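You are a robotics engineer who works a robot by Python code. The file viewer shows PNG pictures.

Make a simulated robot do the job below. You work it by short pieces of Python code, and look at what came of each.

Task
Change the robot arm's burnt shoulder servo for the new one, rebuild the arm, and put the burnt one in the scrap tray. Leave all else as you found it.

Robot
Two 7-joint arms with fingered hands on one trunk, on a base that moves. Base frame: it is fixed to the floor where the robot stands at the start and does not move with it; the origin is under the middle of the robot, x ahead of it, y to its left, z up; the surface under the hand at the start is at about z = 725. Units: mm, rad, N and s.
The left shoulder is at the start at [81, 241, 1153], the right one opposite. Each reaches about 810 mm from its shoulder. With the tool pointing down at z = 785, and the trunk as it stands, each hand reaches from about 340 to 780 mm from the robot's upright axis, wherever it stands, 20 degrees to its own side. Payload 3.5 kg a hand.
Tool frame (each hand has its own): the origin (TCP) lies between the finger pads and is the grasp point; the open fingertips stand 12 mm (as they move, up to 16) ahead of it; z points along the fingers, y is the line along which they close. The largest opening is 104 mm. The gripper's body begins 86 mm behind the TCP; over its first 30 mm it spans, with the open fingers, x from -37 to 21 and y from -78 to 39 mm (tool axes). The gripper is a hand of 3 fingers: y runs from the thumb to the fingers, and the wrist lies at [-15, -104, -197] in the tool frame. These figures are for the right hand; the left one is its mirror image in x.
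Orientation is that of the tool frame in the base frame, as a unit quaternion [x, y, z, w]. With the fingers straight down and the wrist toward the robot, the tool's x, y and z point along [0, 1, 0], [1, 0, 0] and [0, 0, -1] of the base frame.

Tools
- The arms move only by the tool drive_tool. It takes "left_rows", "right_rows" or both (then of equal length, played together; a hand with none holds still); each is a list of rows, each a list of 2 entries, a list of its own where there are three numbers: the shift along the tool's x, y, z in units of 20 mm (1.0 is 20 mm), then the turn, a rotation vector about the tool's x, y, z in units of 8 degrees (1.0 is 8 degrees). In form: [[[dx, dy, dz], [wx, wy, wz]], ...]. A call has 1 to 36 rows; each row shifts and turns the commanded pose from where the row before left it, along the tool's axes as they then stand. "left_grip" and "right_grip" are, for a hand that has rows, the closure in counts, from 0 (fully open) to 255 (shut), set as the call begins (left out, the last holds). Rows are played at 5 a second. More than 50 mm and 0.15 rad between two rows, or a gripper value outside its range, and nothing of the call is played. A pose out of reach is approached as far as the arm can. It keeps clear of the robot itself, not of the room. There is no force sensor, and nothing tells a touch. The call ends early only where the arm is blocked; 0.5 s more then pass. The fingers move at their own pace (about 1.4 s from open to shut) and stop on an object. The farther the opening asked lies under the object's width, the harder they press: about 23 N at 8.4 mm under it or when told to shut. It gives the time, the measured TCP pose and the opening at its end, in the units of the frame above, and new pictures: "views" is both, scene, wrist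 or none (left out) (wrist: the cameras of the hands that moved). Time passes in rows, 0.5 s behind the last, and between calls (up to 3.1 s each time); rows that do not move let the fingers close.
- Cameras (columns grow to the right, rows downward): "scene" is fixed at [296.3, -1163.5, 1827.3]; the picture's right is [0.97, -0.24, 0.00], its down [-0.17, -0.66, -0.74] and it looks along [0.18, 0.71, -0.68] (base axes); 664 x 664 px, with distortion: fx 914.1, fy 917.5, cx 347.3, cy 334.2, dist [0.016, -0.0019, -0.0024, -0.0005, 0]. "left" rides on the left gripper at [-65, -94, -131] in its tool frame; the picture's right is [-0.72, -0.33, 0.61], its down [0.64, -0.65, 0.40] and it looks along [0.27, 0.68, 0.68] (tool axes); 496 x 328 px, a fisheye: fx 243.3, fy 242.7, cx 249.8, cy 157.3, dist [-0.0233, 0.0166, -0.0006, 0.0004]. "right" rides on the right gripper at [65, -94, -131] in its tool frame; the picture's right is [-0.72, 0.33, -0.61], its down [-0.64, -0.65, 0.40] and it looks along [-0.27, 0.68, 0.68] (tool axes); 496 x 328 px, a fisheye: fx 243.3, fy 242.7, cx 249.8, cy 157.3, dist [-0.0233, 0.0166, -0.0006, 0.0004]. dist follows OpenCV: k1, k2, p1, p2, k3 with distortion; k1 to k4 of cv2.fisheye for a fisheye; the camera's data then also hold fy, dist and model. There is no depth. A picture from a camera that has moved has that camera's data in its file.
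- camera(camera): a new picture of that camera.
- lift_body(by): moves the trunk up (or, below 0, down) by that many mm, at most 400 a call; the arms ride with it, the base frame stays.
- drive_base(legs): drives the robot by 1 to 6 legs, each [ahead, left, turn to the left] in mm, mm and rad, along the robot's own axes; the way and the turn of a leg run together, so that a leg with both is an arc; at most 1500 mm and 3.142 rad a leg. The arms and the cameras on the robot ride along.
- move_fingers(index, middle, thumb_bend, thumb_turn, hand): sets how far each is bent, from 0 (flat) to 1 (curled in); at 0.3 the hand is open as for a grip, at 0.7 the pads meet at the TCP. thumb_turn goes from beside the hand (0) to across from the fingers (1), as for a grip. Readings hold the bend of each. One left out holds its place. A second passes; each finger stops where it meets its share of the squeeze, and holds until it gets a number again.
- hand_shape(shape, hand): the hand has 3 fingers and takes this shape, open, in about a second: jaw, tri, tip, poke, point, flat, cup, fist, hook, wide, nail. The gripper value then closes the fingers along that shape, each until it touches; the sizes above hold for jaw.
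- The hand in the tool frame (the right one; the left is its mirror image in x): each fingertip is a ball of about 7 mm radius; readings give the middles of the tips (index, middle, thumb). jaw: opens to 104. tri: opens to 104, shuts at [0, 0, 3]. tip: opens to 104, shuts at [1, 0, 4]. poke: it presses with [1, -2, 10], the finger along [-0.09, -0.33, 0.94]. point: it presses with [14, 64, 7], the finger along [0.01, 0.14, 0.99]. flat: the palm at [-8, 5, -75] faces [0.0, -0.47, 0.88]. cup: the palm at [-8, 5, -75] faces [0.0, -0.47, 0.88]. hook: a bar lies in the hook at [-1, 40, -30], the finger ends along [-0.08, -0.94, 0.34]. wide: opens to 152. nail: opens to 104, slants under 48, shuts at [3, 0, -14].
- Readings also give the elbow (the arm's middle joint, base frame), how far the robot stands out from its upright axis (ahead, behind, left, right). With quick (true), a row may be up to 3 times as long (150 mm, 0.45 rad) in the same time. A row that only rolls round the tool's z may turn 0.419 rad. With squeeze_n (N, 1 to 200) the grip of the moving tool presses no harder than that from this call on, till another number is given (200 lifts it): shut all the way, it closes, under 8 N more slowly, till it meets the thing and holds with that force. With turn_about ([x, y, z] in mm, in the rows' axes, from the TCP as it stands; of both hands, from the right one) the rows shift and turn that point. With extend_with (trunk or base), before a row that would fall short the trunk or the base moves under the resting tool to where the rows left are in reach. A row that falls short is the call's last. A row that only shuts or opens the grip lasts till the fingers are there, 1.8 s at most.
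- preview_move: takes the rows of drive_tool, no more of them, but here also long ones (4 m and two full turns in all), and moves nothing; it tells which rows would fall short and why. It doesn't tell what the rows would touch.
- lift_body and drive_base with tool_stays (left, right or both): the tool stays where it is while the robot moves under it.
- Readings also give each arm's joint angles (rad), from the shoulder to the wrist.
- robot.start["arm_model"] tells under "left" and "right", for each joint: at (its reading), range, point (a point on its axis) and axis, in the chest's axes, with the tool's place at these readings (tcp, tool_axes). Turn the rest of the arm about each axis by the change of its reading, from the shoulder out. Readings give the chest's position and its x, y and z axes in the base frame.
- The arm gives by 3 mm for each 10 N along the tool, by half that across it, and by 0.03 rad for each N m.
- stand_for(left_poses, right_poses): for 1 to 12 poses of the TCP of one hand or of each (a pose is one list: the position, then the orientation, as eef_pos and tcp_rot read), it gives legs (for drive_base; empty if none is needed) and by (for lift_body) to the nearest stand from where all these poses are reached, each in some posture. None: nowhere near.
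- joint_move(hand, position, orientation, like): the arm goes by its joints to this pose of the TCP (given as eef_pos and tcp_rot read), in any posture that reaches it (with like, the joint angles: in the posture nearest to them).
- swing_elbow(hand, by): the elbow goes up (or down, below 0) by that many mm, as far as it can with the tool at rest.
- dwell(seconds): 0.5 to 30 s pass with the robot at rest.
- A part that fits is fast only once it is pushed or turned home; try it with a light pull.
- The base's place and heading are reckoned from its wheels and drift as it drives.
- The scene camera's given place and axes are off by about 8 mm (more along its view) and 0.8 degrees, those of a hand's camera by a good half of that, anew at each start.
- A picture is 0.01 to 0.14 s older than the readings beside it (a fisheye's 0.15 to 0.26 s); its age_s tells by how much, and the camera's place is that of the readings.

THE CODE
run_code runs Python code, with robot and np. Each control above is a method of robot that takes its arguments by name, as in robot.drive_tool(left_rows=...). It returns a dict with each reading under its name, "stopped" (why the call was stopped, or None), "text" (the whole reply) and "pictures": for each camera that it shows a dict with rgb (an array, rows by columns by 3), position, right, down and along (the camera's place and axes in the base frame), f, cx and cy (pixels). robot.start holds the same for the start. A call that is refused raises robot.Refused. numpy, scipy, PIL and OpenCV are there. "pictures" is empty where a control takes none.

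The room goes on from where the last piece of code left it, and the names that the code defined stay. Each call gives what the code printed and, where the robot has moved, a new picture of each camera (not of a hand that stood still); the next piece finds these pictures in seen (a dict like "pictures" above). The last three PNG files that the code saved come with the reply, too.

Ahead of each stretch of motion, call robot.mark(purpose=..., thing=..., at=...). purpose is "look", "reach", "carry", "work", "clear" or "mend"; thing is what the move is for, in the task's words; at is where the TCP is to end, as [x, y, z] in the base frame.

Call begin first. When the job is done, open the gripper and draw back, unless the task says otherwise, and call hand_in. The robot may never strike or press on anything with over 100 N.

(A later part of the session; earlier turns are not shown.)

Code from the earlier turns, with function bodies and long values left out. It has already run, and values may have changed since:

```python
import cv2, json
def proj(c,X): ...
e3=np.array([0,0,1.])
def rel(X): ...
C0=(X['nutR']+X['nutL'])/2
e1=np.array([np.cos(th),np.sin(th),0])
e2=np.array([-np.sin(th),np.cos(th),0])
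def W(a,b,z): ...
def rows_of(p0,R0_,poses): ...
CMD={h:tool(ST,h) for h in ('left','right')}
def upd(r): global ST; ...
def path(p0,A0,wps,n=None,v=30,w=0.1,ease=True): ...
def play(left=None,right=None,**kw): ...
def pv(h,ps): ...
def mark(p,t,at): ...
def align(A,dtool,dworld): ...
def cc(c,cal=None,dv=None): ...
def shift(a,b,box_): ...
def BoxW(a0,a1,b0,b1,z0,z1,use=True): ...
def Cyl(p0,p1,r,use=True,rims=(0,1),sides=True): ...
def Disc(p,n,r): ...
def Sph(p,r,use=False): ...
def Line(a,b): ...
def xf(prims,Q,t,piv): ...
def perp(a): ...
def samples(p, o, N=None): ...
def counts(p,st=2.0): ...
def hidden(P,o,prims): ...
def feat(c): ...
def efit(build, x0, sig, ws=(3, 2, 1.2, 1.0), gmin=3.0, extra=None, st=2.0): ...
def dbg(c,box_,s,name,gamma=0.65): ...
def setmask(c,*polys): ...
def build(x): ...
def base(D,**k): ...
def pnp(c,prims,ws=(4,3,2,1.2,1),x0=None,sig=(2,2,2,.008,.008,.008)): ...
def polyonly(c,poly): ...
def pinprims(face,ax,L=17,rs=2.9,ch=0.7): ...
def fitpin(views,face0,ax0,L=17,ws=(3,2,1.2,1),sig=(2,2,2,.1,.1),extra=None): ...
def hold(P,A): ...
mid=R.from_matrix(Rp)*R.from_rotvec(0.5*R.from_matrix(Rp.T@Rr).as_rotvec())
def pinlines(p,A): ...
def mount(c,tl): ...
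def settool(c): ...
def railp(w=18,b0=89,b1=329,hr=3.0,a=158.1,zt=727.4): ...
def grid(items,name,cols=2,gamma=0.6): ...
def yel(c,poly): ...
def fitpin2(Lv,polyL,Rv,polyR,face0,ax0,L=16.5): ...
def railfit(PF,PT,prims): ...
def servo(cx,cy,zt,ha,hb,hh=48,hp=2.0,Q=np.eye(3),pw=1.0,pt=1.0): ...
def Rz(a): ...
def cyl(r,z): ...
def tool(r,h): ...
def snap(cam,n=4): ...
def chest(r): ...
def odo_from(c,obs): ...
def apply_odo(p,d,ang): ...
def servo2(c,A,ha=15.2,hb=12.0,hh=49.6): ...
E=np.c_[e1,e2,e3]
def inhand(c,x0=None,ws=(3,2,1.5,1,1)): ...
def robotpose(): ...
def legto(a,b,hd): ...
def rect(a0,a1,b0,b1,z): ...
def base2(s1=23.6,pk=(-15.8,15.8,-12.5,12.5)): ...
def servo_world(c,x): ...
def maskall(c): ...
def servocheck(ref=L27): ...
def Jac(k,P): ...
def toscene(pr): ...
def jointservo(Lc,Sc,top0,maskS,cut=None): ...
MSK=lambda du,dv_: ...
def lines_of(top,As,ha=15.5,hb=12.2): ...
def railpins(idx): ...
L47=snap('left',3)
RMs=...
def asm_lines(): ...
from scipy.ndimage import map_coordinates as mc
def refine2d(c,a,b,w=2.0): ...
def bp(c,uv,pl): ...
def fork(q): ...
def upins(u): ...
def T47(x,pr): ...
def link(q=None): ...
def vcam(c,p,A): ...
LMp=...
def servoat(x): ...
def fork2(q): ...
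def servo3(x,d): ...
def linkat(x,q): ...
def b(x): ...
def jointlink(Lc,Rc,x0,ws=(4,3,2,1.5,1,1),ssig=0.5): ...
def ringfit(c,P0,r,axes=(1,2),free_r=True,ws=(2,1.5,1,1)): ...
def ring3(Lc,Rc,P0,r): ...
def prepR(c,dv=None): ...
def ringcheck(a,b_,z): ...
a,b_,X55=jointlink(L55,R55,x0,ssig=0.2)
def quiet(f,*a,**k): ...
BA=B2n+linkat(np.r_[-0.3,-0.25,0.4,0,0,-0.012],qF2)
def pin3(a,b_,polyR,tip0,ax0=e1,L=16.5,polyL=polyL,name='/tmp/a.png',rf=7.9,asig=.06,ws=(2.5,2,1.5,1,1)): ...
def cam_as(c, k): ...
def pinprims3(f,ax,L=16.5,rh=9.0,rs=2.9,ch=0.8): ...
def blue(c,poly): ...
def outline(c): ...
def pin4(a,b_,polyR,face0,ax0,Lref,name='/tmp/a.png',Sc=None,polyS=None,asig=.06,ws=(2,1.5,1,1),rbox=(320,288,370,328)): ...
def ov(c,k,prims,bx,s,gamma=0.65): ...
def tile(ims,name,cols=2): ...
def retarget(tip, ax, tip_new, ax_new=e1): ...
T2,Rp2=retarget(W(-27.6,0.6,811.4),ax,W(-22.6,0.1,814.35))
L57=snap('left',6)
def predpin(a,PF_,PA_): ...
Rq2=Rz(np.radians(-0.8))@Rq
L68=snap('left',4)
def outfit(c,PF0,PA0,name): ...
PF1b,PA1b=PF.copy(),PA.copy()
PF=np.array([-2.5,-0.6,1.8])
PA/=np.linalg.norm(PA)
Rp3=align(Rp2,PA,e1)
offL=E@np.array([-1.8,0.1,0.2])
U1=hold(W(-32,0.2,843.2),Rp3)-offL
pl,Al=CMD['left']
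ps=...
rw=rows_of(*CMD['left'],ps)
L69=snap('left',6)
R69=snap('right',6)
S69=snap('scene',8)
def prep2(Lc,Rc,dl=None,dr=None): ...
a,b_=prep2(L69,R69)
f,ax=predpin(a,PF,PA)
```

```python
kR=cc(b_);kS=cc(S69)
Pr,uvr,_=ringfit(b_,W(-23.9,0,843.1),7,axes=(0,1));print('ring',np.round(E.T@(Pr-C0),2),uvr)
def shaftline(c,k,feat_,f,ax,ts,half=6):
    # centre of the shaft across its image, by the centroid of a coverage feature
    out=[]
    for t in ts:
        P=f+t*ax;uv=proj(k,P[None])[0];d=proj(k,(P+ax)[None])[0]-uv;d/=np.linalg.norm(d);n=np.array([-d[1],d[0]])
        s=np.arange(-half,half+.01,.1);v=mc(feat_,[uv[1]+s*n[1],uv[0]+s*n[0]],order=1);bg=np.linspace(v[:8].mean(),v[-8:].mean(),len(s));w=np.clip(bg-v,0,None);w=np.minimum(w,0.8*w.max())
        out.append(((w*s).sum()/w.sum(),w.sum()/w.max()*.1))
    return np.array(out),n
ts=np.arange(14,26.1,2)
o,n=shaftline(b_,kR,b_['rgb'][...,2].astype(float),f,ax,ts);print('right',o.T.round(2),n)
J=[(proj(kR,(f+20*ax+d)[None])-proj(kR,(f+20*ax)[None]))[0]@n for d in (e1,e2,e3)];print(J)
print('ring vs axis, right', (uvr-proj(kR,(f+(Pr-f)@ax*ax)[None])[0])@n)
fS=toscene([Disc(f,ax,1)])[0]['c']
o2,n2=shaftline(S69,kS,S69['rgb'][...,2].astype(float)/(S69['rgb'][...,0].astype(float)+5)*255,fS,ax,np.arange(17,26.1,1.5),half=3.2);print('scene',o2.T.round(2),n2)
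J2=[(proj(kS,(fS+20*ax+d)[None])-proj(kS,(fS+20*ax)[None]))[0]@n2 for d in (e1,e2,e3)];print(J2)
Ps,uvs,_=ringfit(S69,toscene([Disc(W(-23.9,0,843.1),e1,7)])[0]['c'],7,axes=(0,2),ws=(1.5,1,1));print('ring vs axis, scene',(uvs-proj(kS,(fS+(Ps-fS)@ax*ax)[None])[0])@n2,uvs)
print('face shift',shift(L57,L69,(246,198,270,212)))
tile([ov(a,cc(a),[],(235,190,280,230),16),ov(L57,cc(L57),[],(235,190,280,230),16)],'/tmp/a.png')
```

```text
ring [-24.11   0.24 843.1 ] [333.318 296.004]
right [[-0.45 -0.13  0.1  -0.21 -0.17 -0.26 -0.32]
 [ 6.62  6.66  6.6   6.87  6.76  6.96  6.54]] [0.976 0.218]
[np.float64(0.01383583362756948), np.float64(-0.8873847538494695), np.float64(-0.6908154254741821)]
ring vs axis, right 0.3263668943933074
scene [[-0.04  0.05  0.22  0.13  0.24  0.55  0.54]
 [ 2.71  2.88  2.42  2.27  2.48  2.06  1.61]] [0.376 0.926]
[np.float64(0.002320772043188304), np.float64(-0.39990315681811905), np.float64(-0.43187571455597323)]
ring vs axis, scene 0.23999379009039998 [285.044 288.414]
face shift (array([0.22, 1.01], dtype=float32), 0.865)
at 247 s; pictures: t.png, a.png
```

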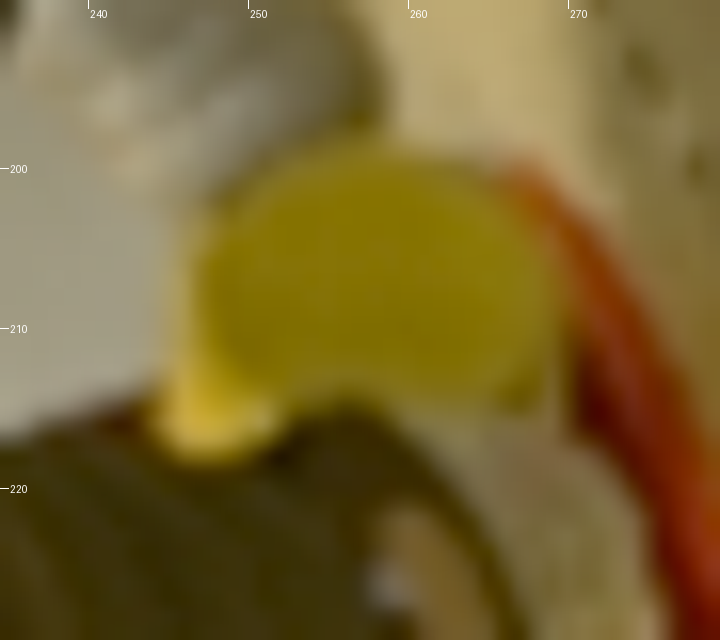

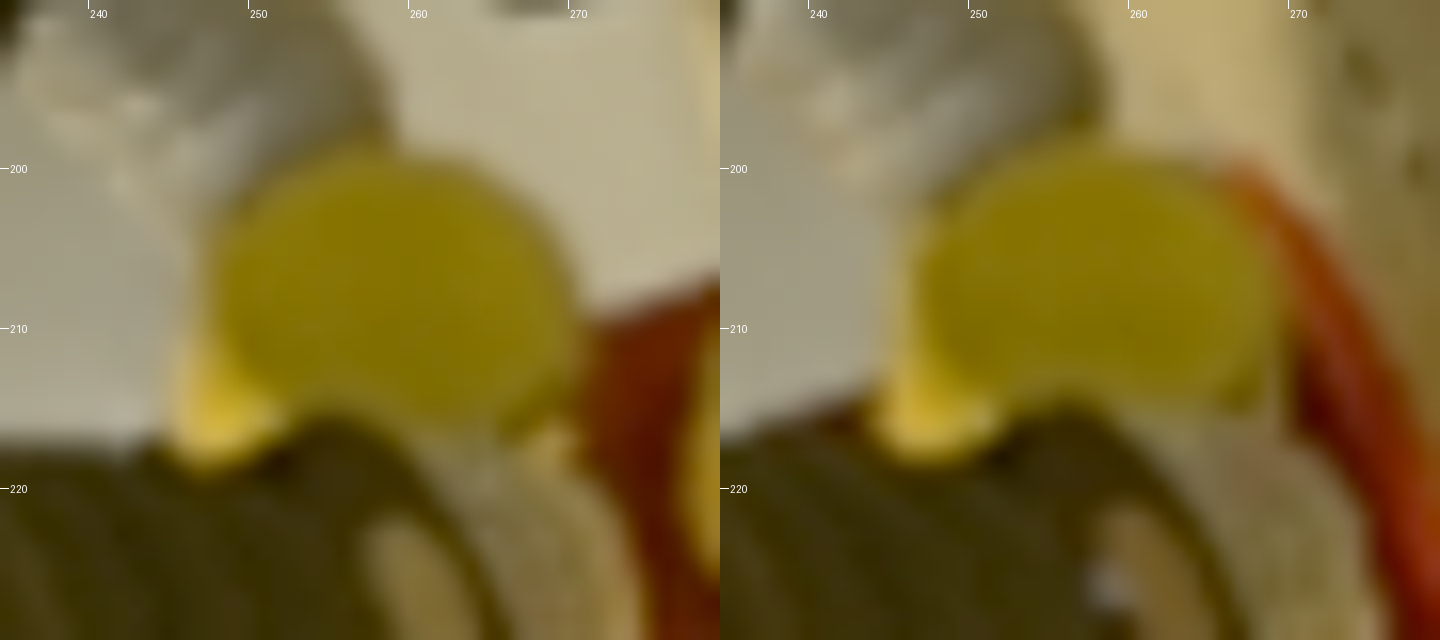

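```python
p,A=cc(a)['true'];f69=W(-61.4,0.8,843.2);t69=W(-32.9,0.95,842.95);ax69=(t69-f69)/np.linalg.norm(t69-f69)
PF=A.T@(f69-p);PA=A.T@ax69
U2=U1+E@np.array([6.7,-0.7,0.1])
ps=path(*CMD['left'],[(U2,Rp3)],n=3)
r=play(left=ps+[ps[-1]]*2)
L70=snap('left',4);R70=snap('right',6);S70=snap('scene',6)
a,b_=prep2(L70,R70);f,ax=predpin(a,PF,PA)
def rcheck(b_,f,ax,ts=np.arange(14,22.1,2)):
    kR=cc(b_);Pr,uvr,_=ringfit(b_,W(-23.9,0,843.1),7,axes=(0,1));o,n=shaftline(b_,kR,b_['rgb'][...,2].astype(float),f,ax,ts)
    print('ring',np.round(E.T@(Pr-C0),2),'shaft px',o[:,0].round(2),'ring px',((uvr-proj(kR,(f+(Pr-f)@ax*ax)[None])[0])@n).round(2))
rcheck(b_,f,ax)
tile([ov(b_,cc(b_),pinprims3(f,ax),(305,288,350,328),16),ov(b_,cc(b_),[],(305,288,350,328),16),ov(S70,cc(S70),[],(260,275,295,305),20,gamma=1),ov(S70,cc(S70),toscene(pinprims3(f,ax)),(260,275,295,305),20,gamma=1)],'/tmp/a.png')
```

```text
t 248.0 stopped None chest [58.1, -4.9, 1156.7]
left rel [-52.   -0.3 847.2] meas-cmd [-0.1  0.9  1. ] rot [0.08 0.19 0.13] w 11.9 tips [[-0.8, 13.2, 3.5], [7.8, -2.9, -55.9], [-0.6, -14.8, 3.8]] q [1.199, 0.403, -1.721, 2.159, -0.098, -1.433, 0.372] elb [-82. 349. 999.]
L true [-54.   -0.8 846.3] R true [  1.9  -1.7 959.8]
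pred face [-54.87   0.64 842.82] tip [-26.37   0.81 842.54]
ring [-24.11   0.23 843.1 ] shaft px [-0.41 -0.12 -0.05 -0.08  0.  ] ring px 0.11
at 248 s; pictures: scene, left, t.png, a.png
```

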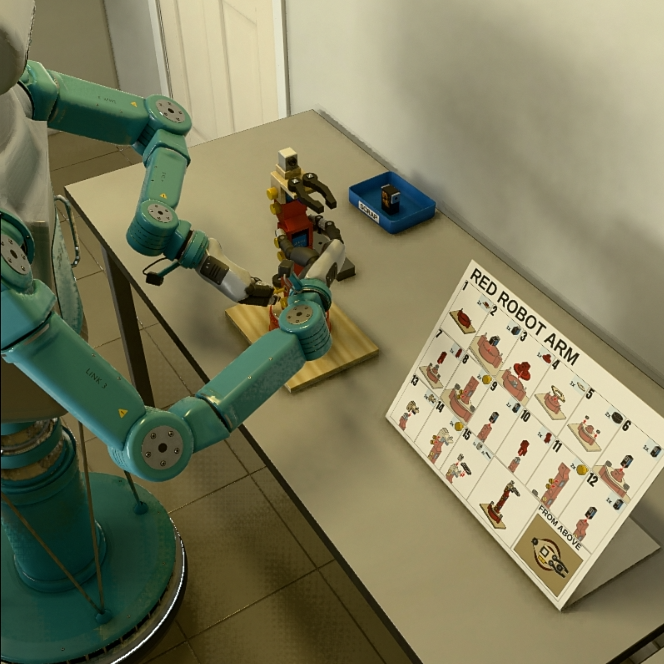

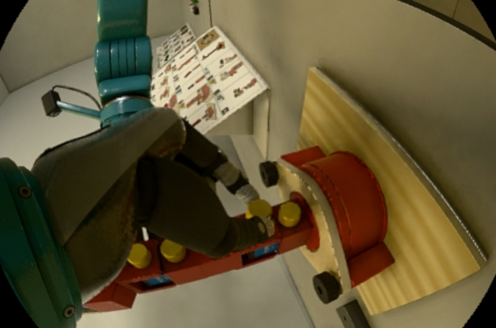

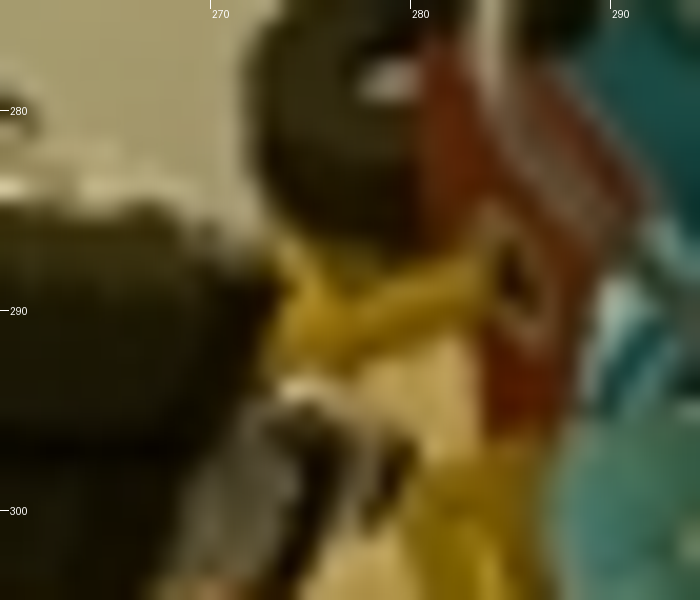

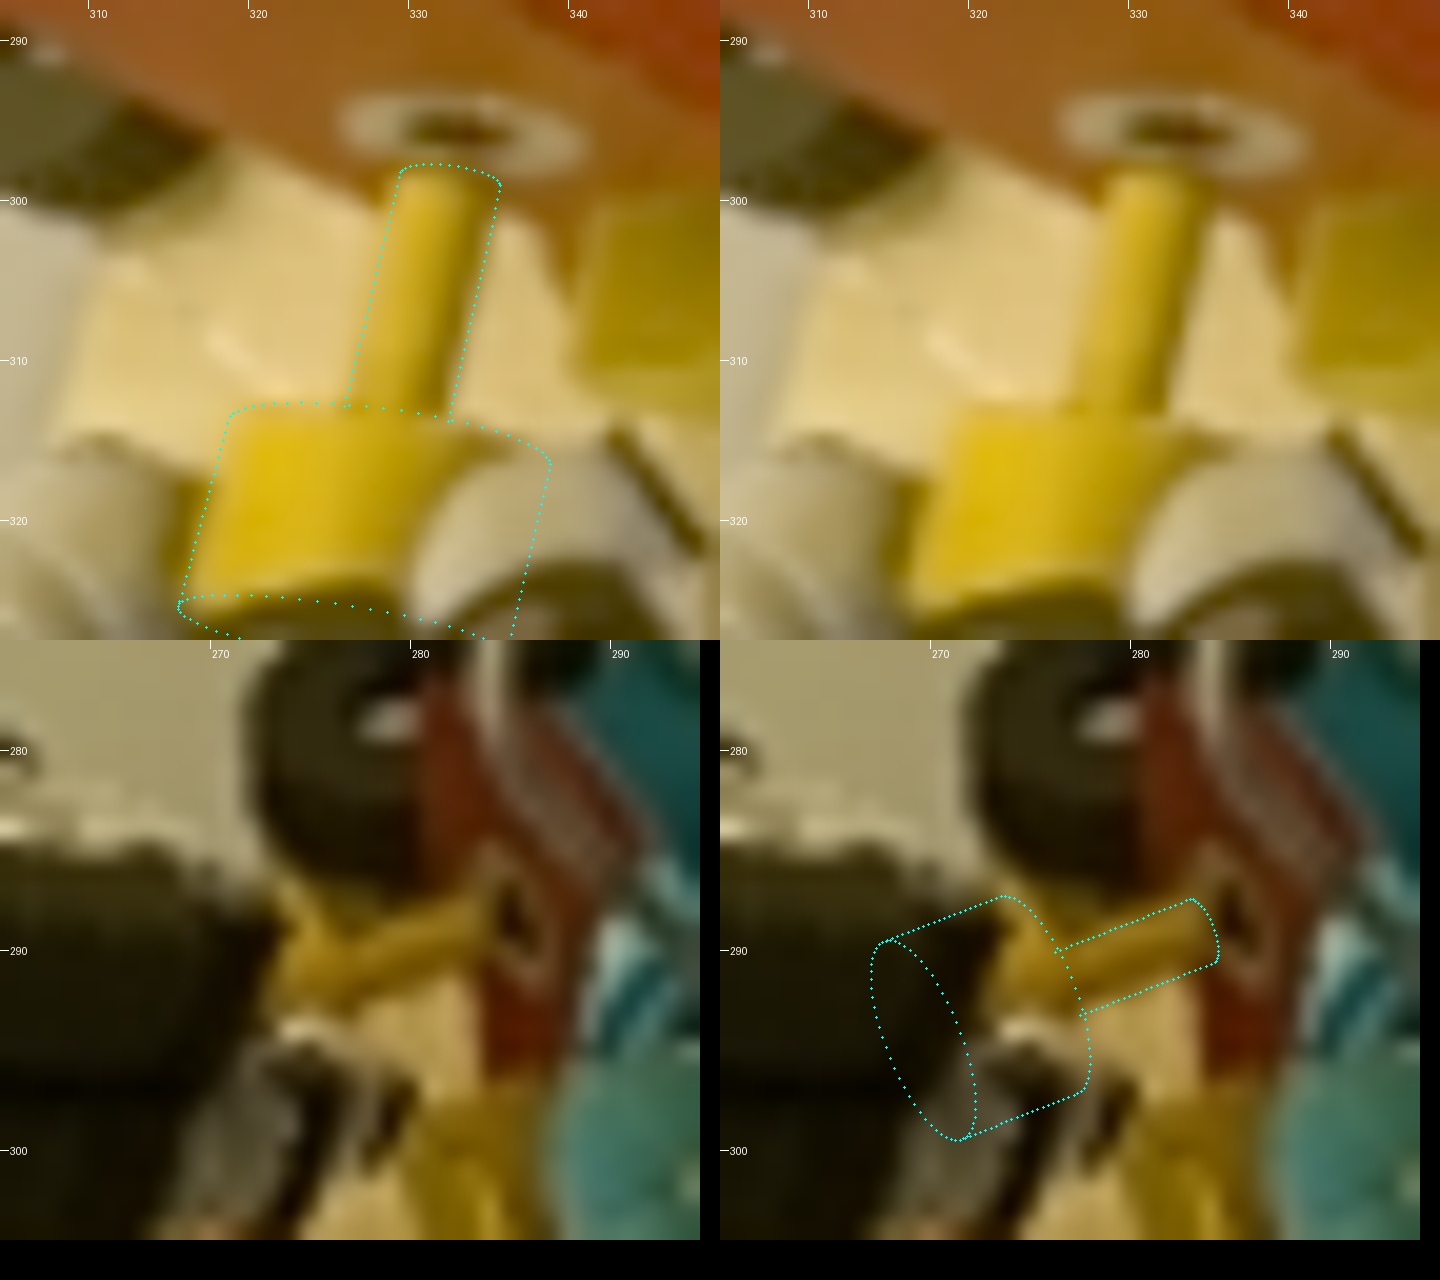

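```python
mark('work','upper shoulder pin',U2+19*e1)
U3=U2+E@np.array([6.2,-0.5,0.45])
ps=[(U2+E@np.array([1.0,-0.5,0.45]),Rp3)]+path(U2+E@np.array([1.0,-0.5,0.45]),Rp3,[(U3,Rp3)],n=4)
r=play(left=ps+[ps[-1]]*2)
L71=snap('left',4);R71=snap('right',4)
a,b_=prep2(L71,R71);f,ax=predpin(a,PF,PA)
print(shift(R70,R71,(322,275,362,293)))
tile([ov(b_,cc(b_),pinprims3(f,ax),(305,288,350,328),16),ov(b_,cc(b_),[],(305,288,350,328),16),ov(a,cc(a),pinprims3(f,ax),(235,190,280,230),16)],'/tmp/a.png')
```

```text
t 249.5 stopped None chest [58.1, -4.8, 1156.7]
left rel [-45.8  -1.6 846.9] meas-cmd [-0.1  0.1  0.3] rot [0.02 0.15 0.25] w 11.9 tips [[-0.8, 13.2, 3.5], [7.8, -2.9, -55.9], [-0.6, -14.8, 3.8]] q [1.204, 0.408, -1.714, 2.147, -0.089, -1.414, 0.368] elb [ -77.  348. 1001.]
L true [-47.9  -1.4 846.6] R true [  1.8  -1.7 959.7]
pred face [-48.82   0.03 843.07] tip [-20.32   0.22 842.77]
(array([ 0.04, -0.09], dtype=float32), 0.985)
at 250 s; pictures: scene, left, t.png, a.png
```

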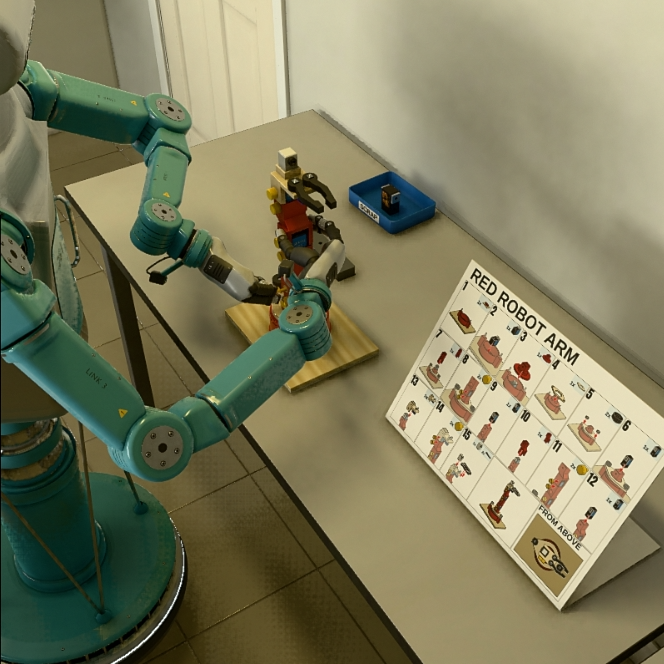

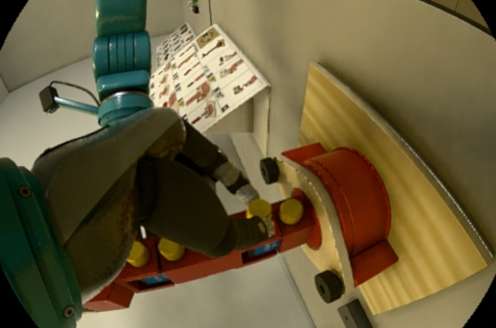

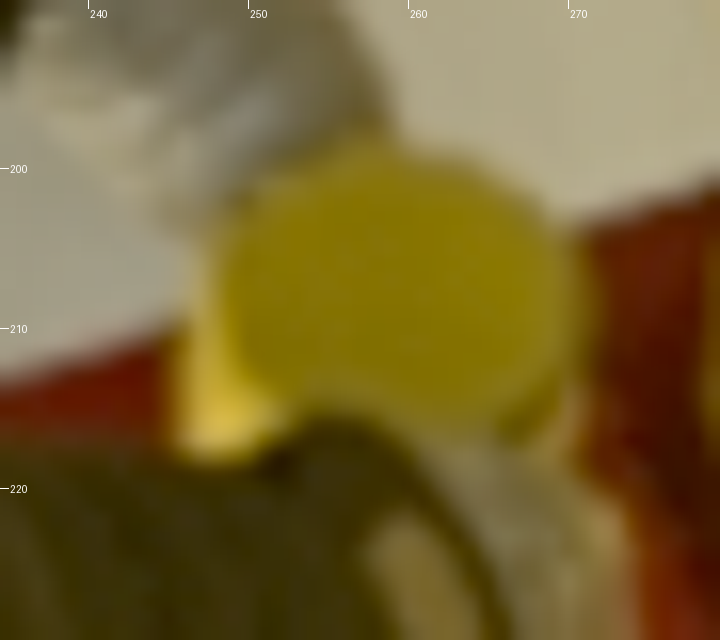

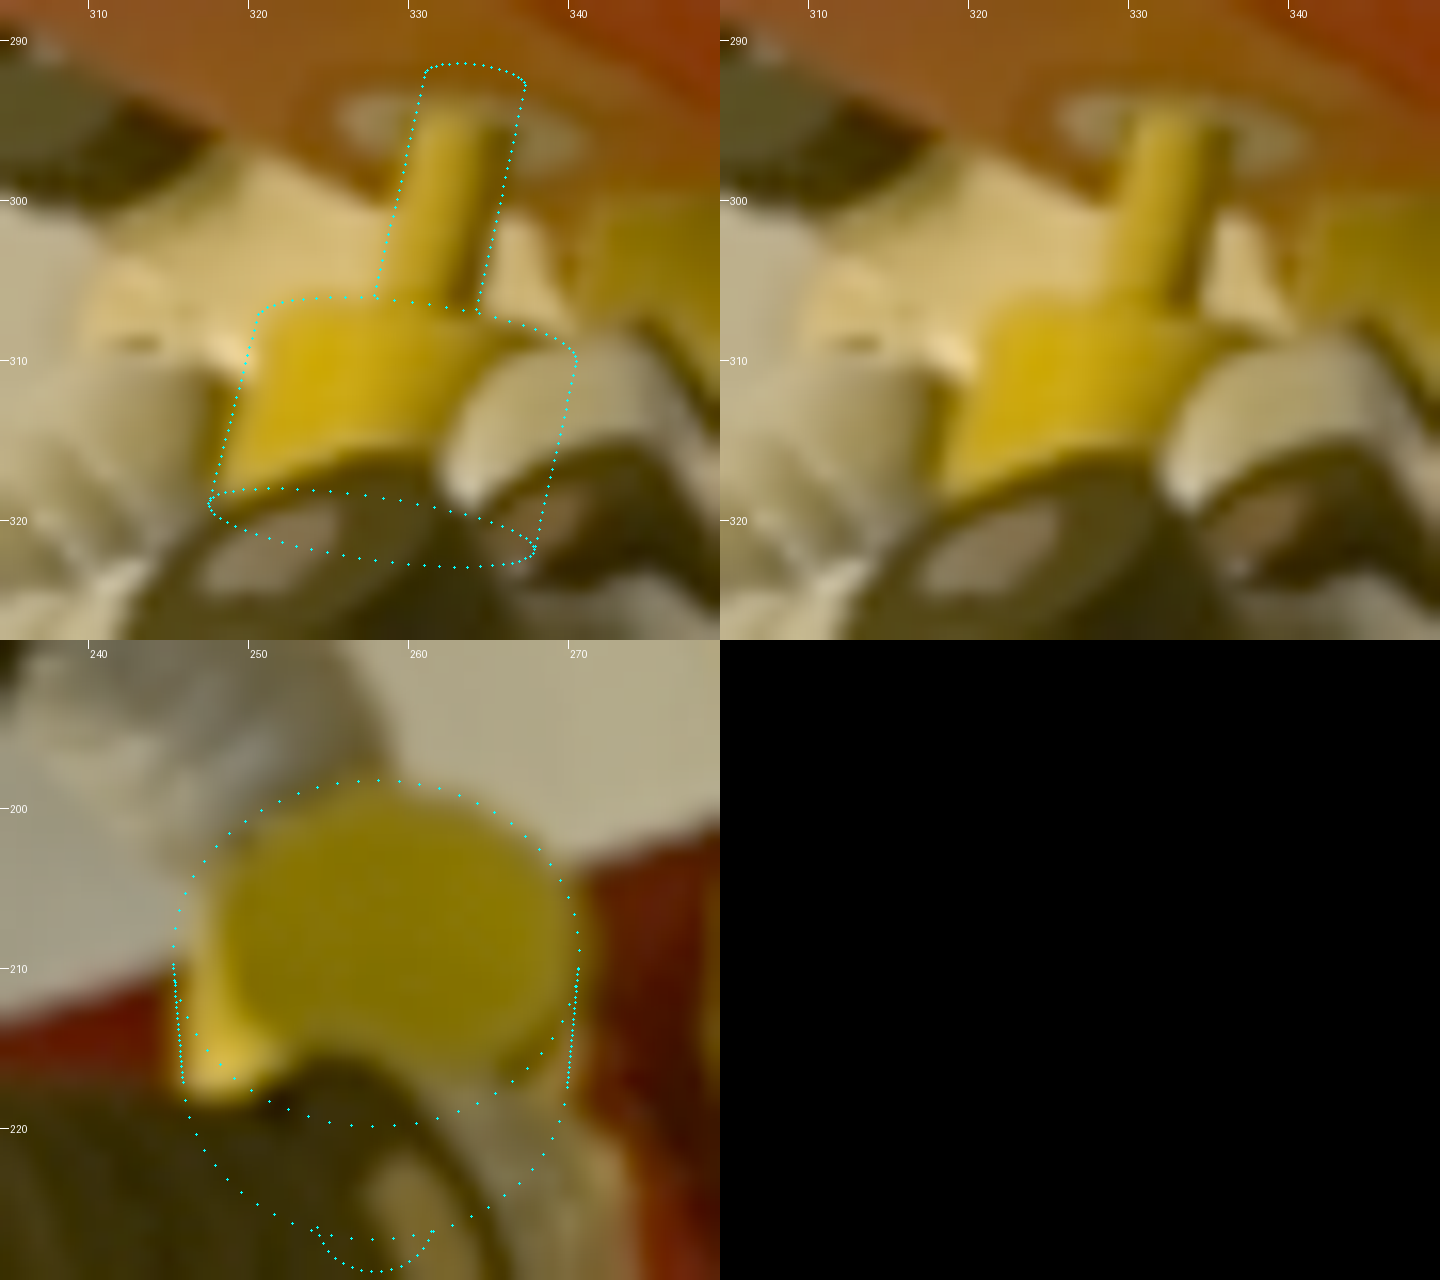

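```python
U4=U3+E@np.array([11,0.1,0.1])
ps=path(*CMD['left'],[(U4,Rp3)],n=7)
r=play(left=ps+[ps[-1]]*2,left_grip=255,squeeze_n=15)
L72=snap('left',3);R72=snap('right',3)
a,b_=prep2(L72,R72);f,ax=predpin(a,PF,PA)
print(shift(R70,R72,(322,272,362,290)))
seated2=pinprims3(W(-36.1,0.23,843.1),e1)[:1]
tile([ov(b_,cc(b_),pinprims3(f,ax),(305,283,355,323),15),ov(b_,cc(b_),seated2,(305,283,355,323),15),ov(a,cc(a),pinprims3(f,ax),(235,190,280,230),15)],'/tmp/a.png')
```

```text
t 251.4 stopped None chest [58.1, -4.8, 1156.5]
left rel [-34.1  -1.2 849.3] meas-cmd [0.5 0.4 2.6] rot [0.02 0.15 0.25] w 12.4 tips [[-0.8, 13.2, 3.5], [7.8, -1.4, -58.8], [-0.6, -14.8, 3.8]] q [1.23, 0.424, -1.716, 2.128, -0.068, -1.375, 0.375] elb [ -74.  357. 1010.]
L true [-36.7  -1.1 847.3] R true [  2.1  -1.6 959.6]
pred face [-37.65   0.32 843.78] tip [ -9.15   0.46 843.49]
(array([-0.12, -0.18], dtype=float32), 0.959)
at 251 s; pictures: scene, left, t.png, a.png
```

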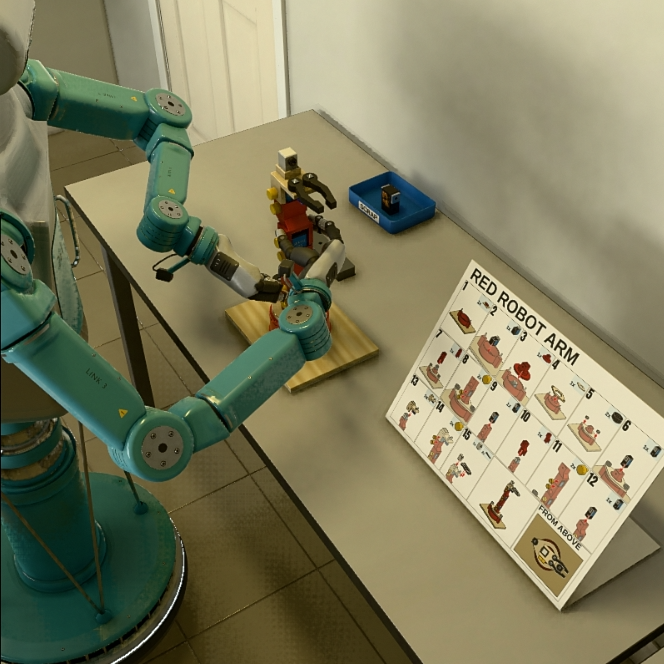

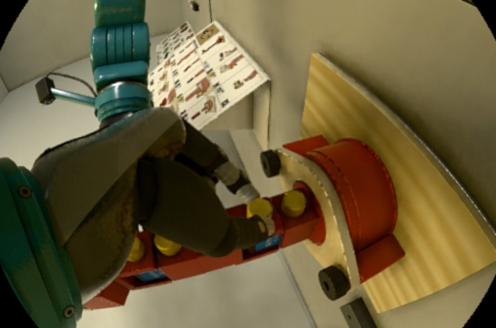

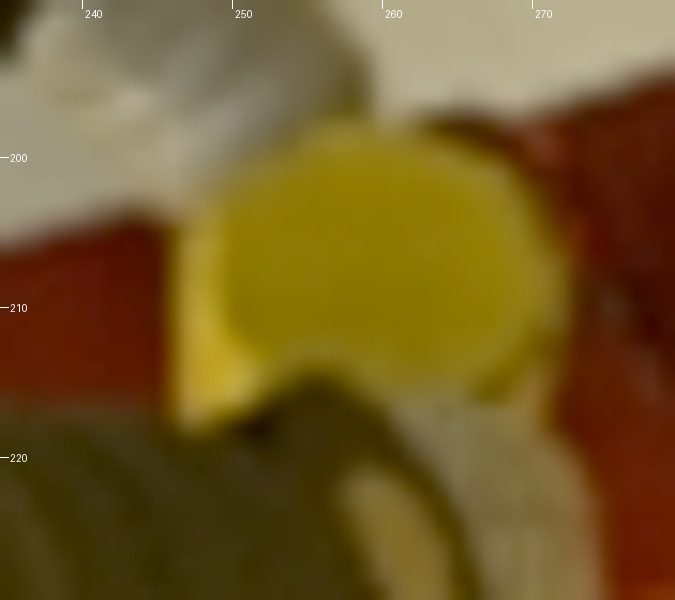

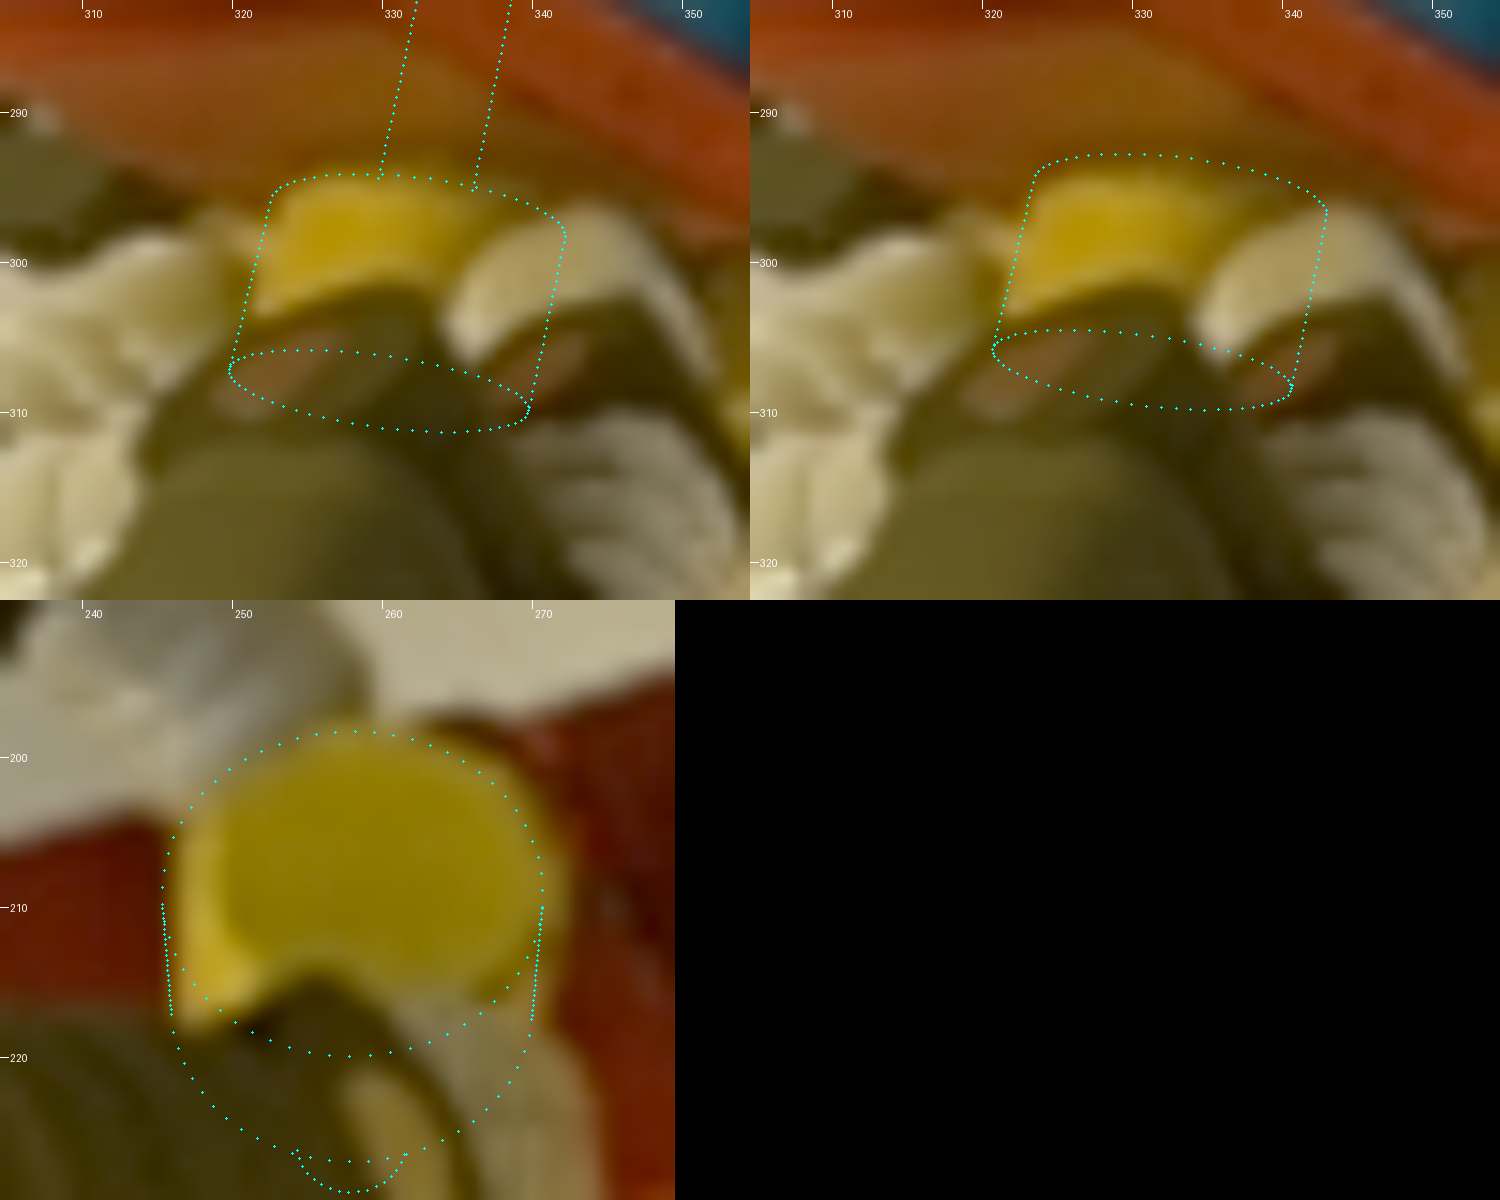

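```python
U5=W(-48.2,-1.3,845.9);U6=W(-40.1,-1.3,845.9)
r=play(left=[(U4,Rp3)]*2+path(U4,Rp3,[(U5,Rp3)],n=3),left_grip=198)
r=play(left=[(U5,Rp3)]*2+path(U5,Rp3,[(U6,Rp3)],n=6)+[(U6,Rp3)]*2,left_grip=242,squeeze_n=20)
L73=snap('left',1);R73=snap('right',2);S73=snap('scene',1)
a,b_=prep2(L73,R73)
print(shift(R70,R73,(322,272,362,290)),shift(S70,S73,(300,345,385,395)))
tile([ov(b_,cc(b_),seated2,(305,283,365,328),14),ov(b_,cc(b_),[],(305,283,365,328),14),ov(a,cc(a),seated2,(230,185,300,240),11)],'/tmp/a.png')
```

```text
t 253.6 stopped None chest [58.1, -4.9, 1156.5]
left rel [-47.8  -1.4 845.8] meas-cmd [ 0.4 -0.1 -0.1] rot [0.02 0.15 0.25] w 20.5 tips [[-1.0, 17.5, 3.9], [8.4, -3.2, -48.1], [-0.4, -19.8, 2.9]] q [1.211, 0.407, -1.724, 2.152, -0.091, -1.421, 0.379] elb [ -75.  347. 1003.]
t 256.6 stopped None chest [57.6, -2.8, 1155.5]
left rel [-44.6  -0.8 847.4] meas-cmd [-4.5  0.5  1.5] rot [ 0.03  0.56 -0.17] w 4.5 tips [[-1.2, 8.2, 4.4], [8.6, -4.1, -46.8], [0.2, -11.0, 3.1]] q [1.216, 0.417, -1.719, 2.147, -0.077, -1.396, 0.374] elb [ -79.  352. 1002.]
L true [-46.3  -0.7 846.7] R true [  0.7  -1.3 960.2]
(array([ 0.3 , -1.43], dtype=float32), 0.912) (array([0.01, 0.02], dtype=float32), 0.997)
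at 257 s; pictures: scene, left, t.png, a.png
```

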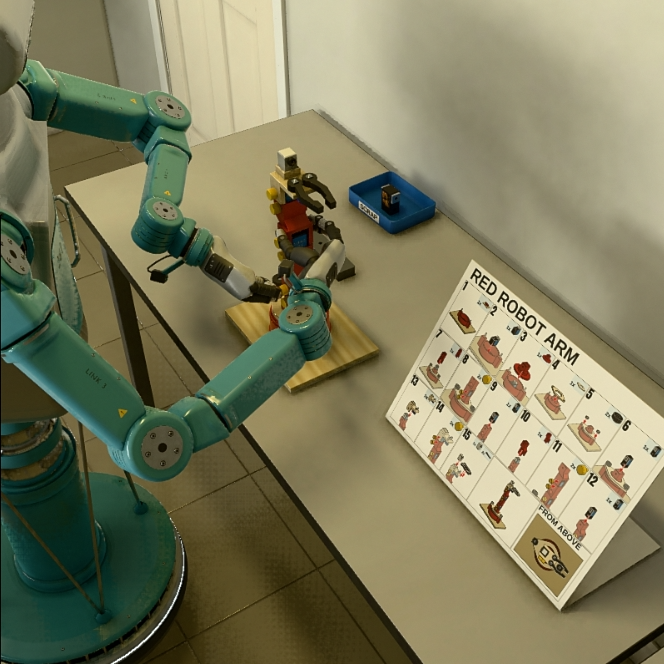

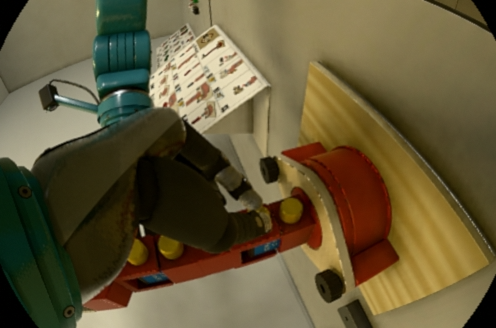

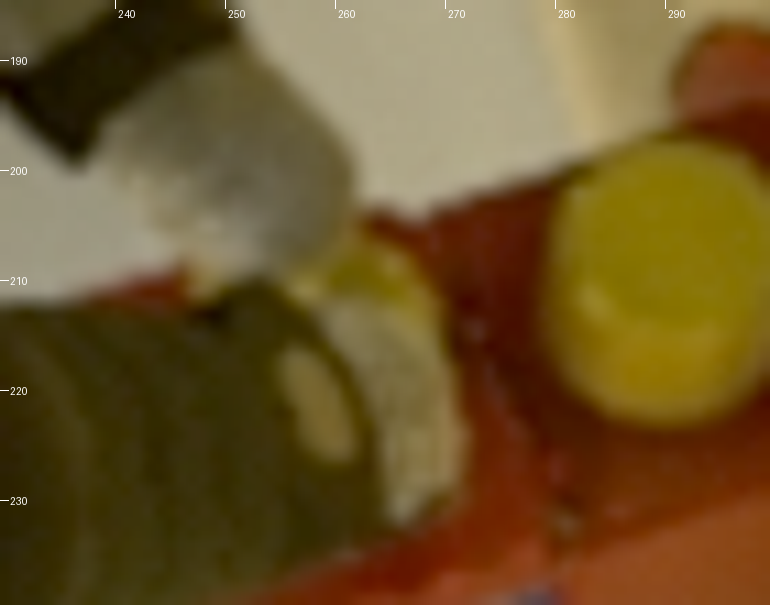

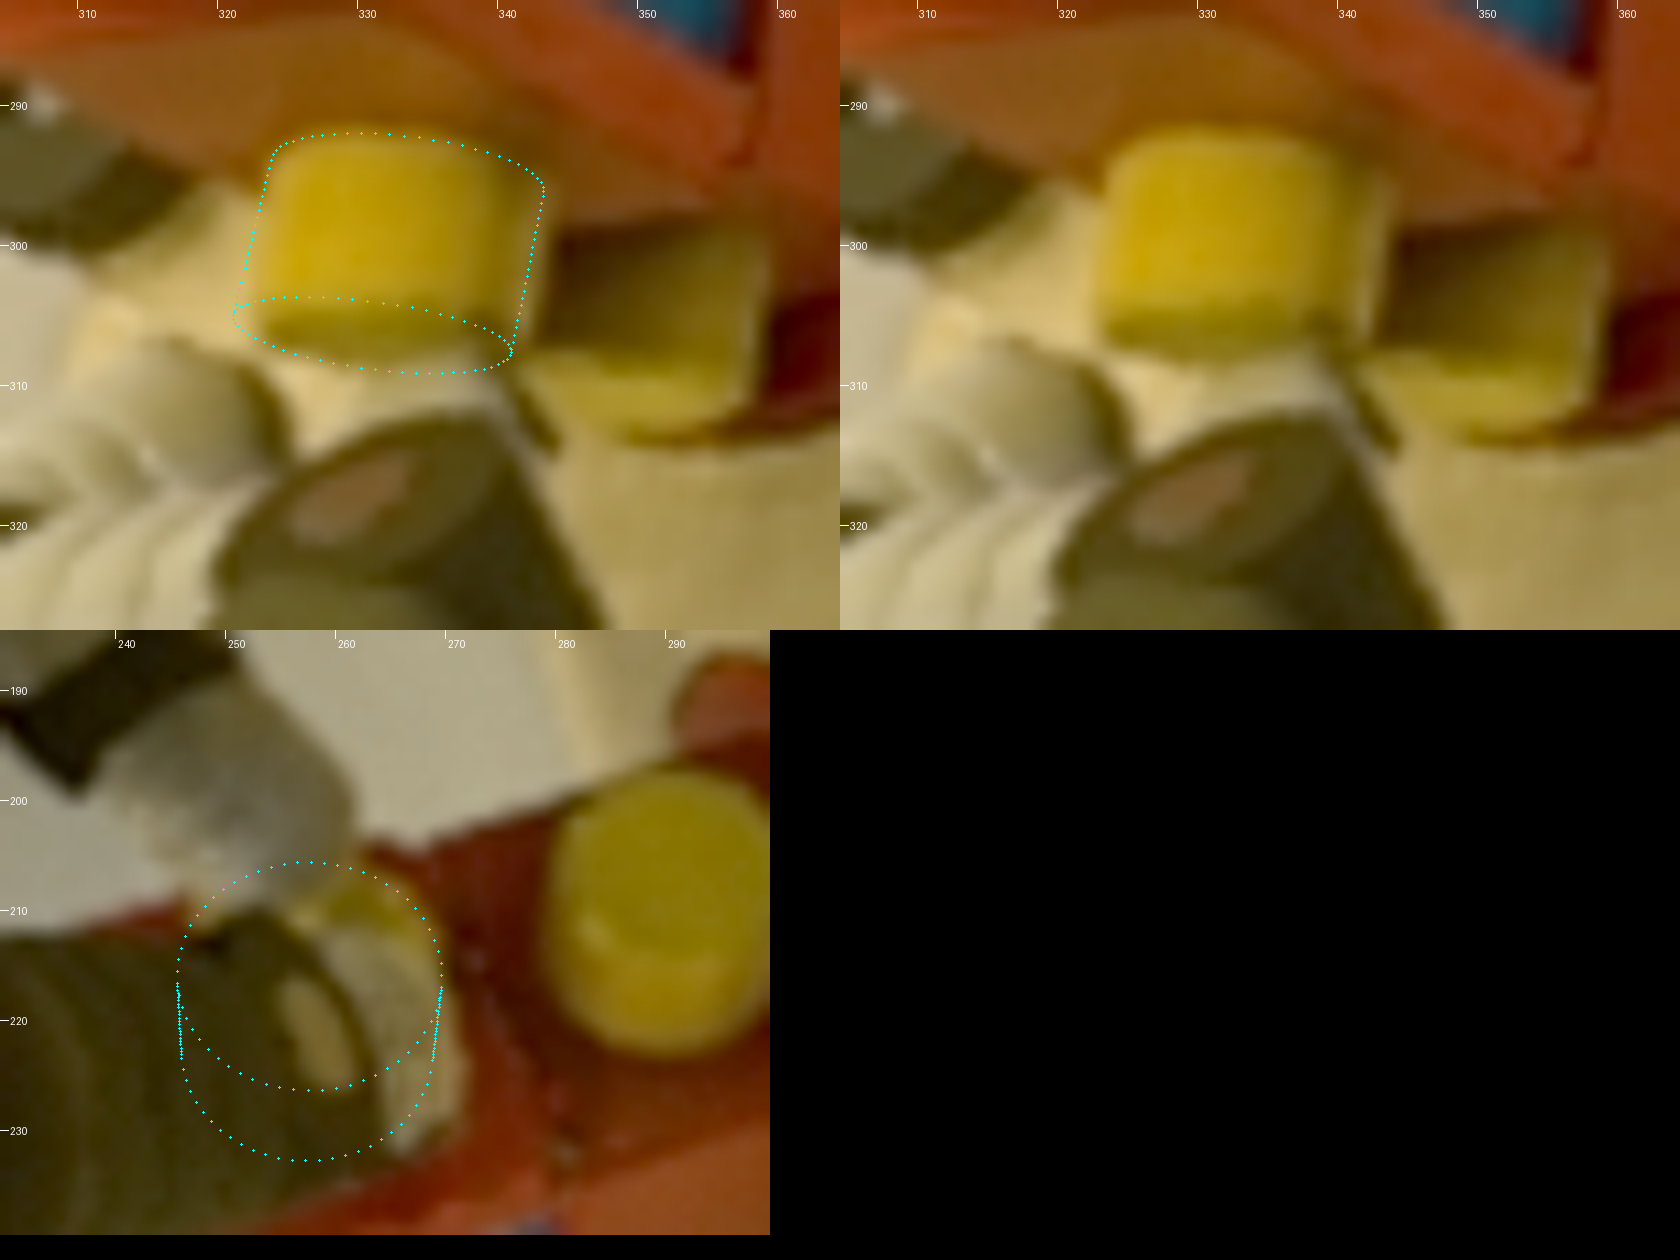

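```python
U7=W(-47.3,-1.0,845.9);U8=W(-34.1,-0.7,845.7)
r=play(left=path(U6,Rp3,[(U7,Rp3)],n=2))
r=play(left=[(U7,Rp3)]*2+path(U7,Rp3,[(U8,Rp3)],n=4),left_grip=195)
r=play(left=[(U8,Rp3)]*4,left_grip=255,squeeze_n=16)
L74=snap('left',2);R74=snap('right',3)
U9=U8-2.6*e1
r=play(left=path(U8,Rp3,[(U9,Rp3)],n=2)+[(U9,Rp3)]*2)
L75=snap('left',2);R75=snap('right',3)
a3,b3=prep2(L74,R74);a,b_=prep2(L75,R75)
print(shift(R74,R75,(322,272,362,290)),shift(R74,R75,(321,291,337,301)))
tile([ov(b3,cc(b3),seated2,(305,283,355,323),15),ov(b_,cc(b_),seated2,(305,283,355,323),15),ov(a3,cc(a3),seated2,(235,190,285,230),15),ov(a,cc(a),seated2,(235,190,285,230),15)],'/tmp/a.png')
```

```text
t 257.5 stopped None chest [58.6, -2.6, 1156.3]
left rel [-46.8  -0.8 846.3] meas-cmd [0.5 0.2 0.4] rot [0.09 0.25 0.41] w 4.0 tips [[-0.8, 10.6, 4.7], [8.6, -4.1, -46.8], [0.2, -11.0, 3.1]] q [1.21, 0.408, -1.719, 2.152, -0.089, -1.417, 0.374] elb [ -78.  348. 1002.]
t 259.4 stopped None chest [58.5, -2.6, 1156.3]
left rel [-32.2  -1.1 846.5] meas-cmd [ 1.9 -0.4  0.8] rot [0.03 0.2  0.23] w 23.2 tips [[-0.4, 18.9, 3.7], [8.6, -4.1, -46.8], [-0.4, -19.9, 2.8]] q [1.218, 0.428, -1.707, 2.128, -0.073, -1.372, 0.367] elb [ -77.  354. 1010.]
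t 261.2 stopped None chest [58.5, -2.7, 1156.3]
left rel [-32.1  -1.  846.5] meas-cmd [ 2.  -0.3  0.8] rot [0.03 0.2  0.23] w 14.3 tips [[0.0, 14.2, 4.0], [8.4, -3.5, -56.2], [0.6, -15.2, 2.9]] q [1.22, 0.428, -1.707, 2.126, -0.073, -1.372, 0.367] elb [ -77.  354. 1010.]
t 262.4 stopped None chest [58.6, -2.6, 1156.3]
left rel [-34.7   0.3 848.1] meas-cmd [2.  1.  2.4] rot [0.01 0.05 0.24] w 14.2 tips [[-0.6, 13.2, 3.7], [8.7, -2.7, -58.7], [-0.6, -13.0, 2.2]] q [1.216, 0.426, -1.707, 2.129, -0.077, -1.379, 0.367] elb [ -77.  354. 1002.]
L true [-36.2  -0.8 846.4] R true [  1.   -1.7 959.9]
L true [-37.2  -0.4 846.4] R true [  2.2  -2.  959.7]
(array([-0.14,  0.65], dtype=float32), 0.98) (array([-0.18,  0.29], dtype=float32), 0.938)
at 262 s; pictures: scene, left, t.png, a.png
```

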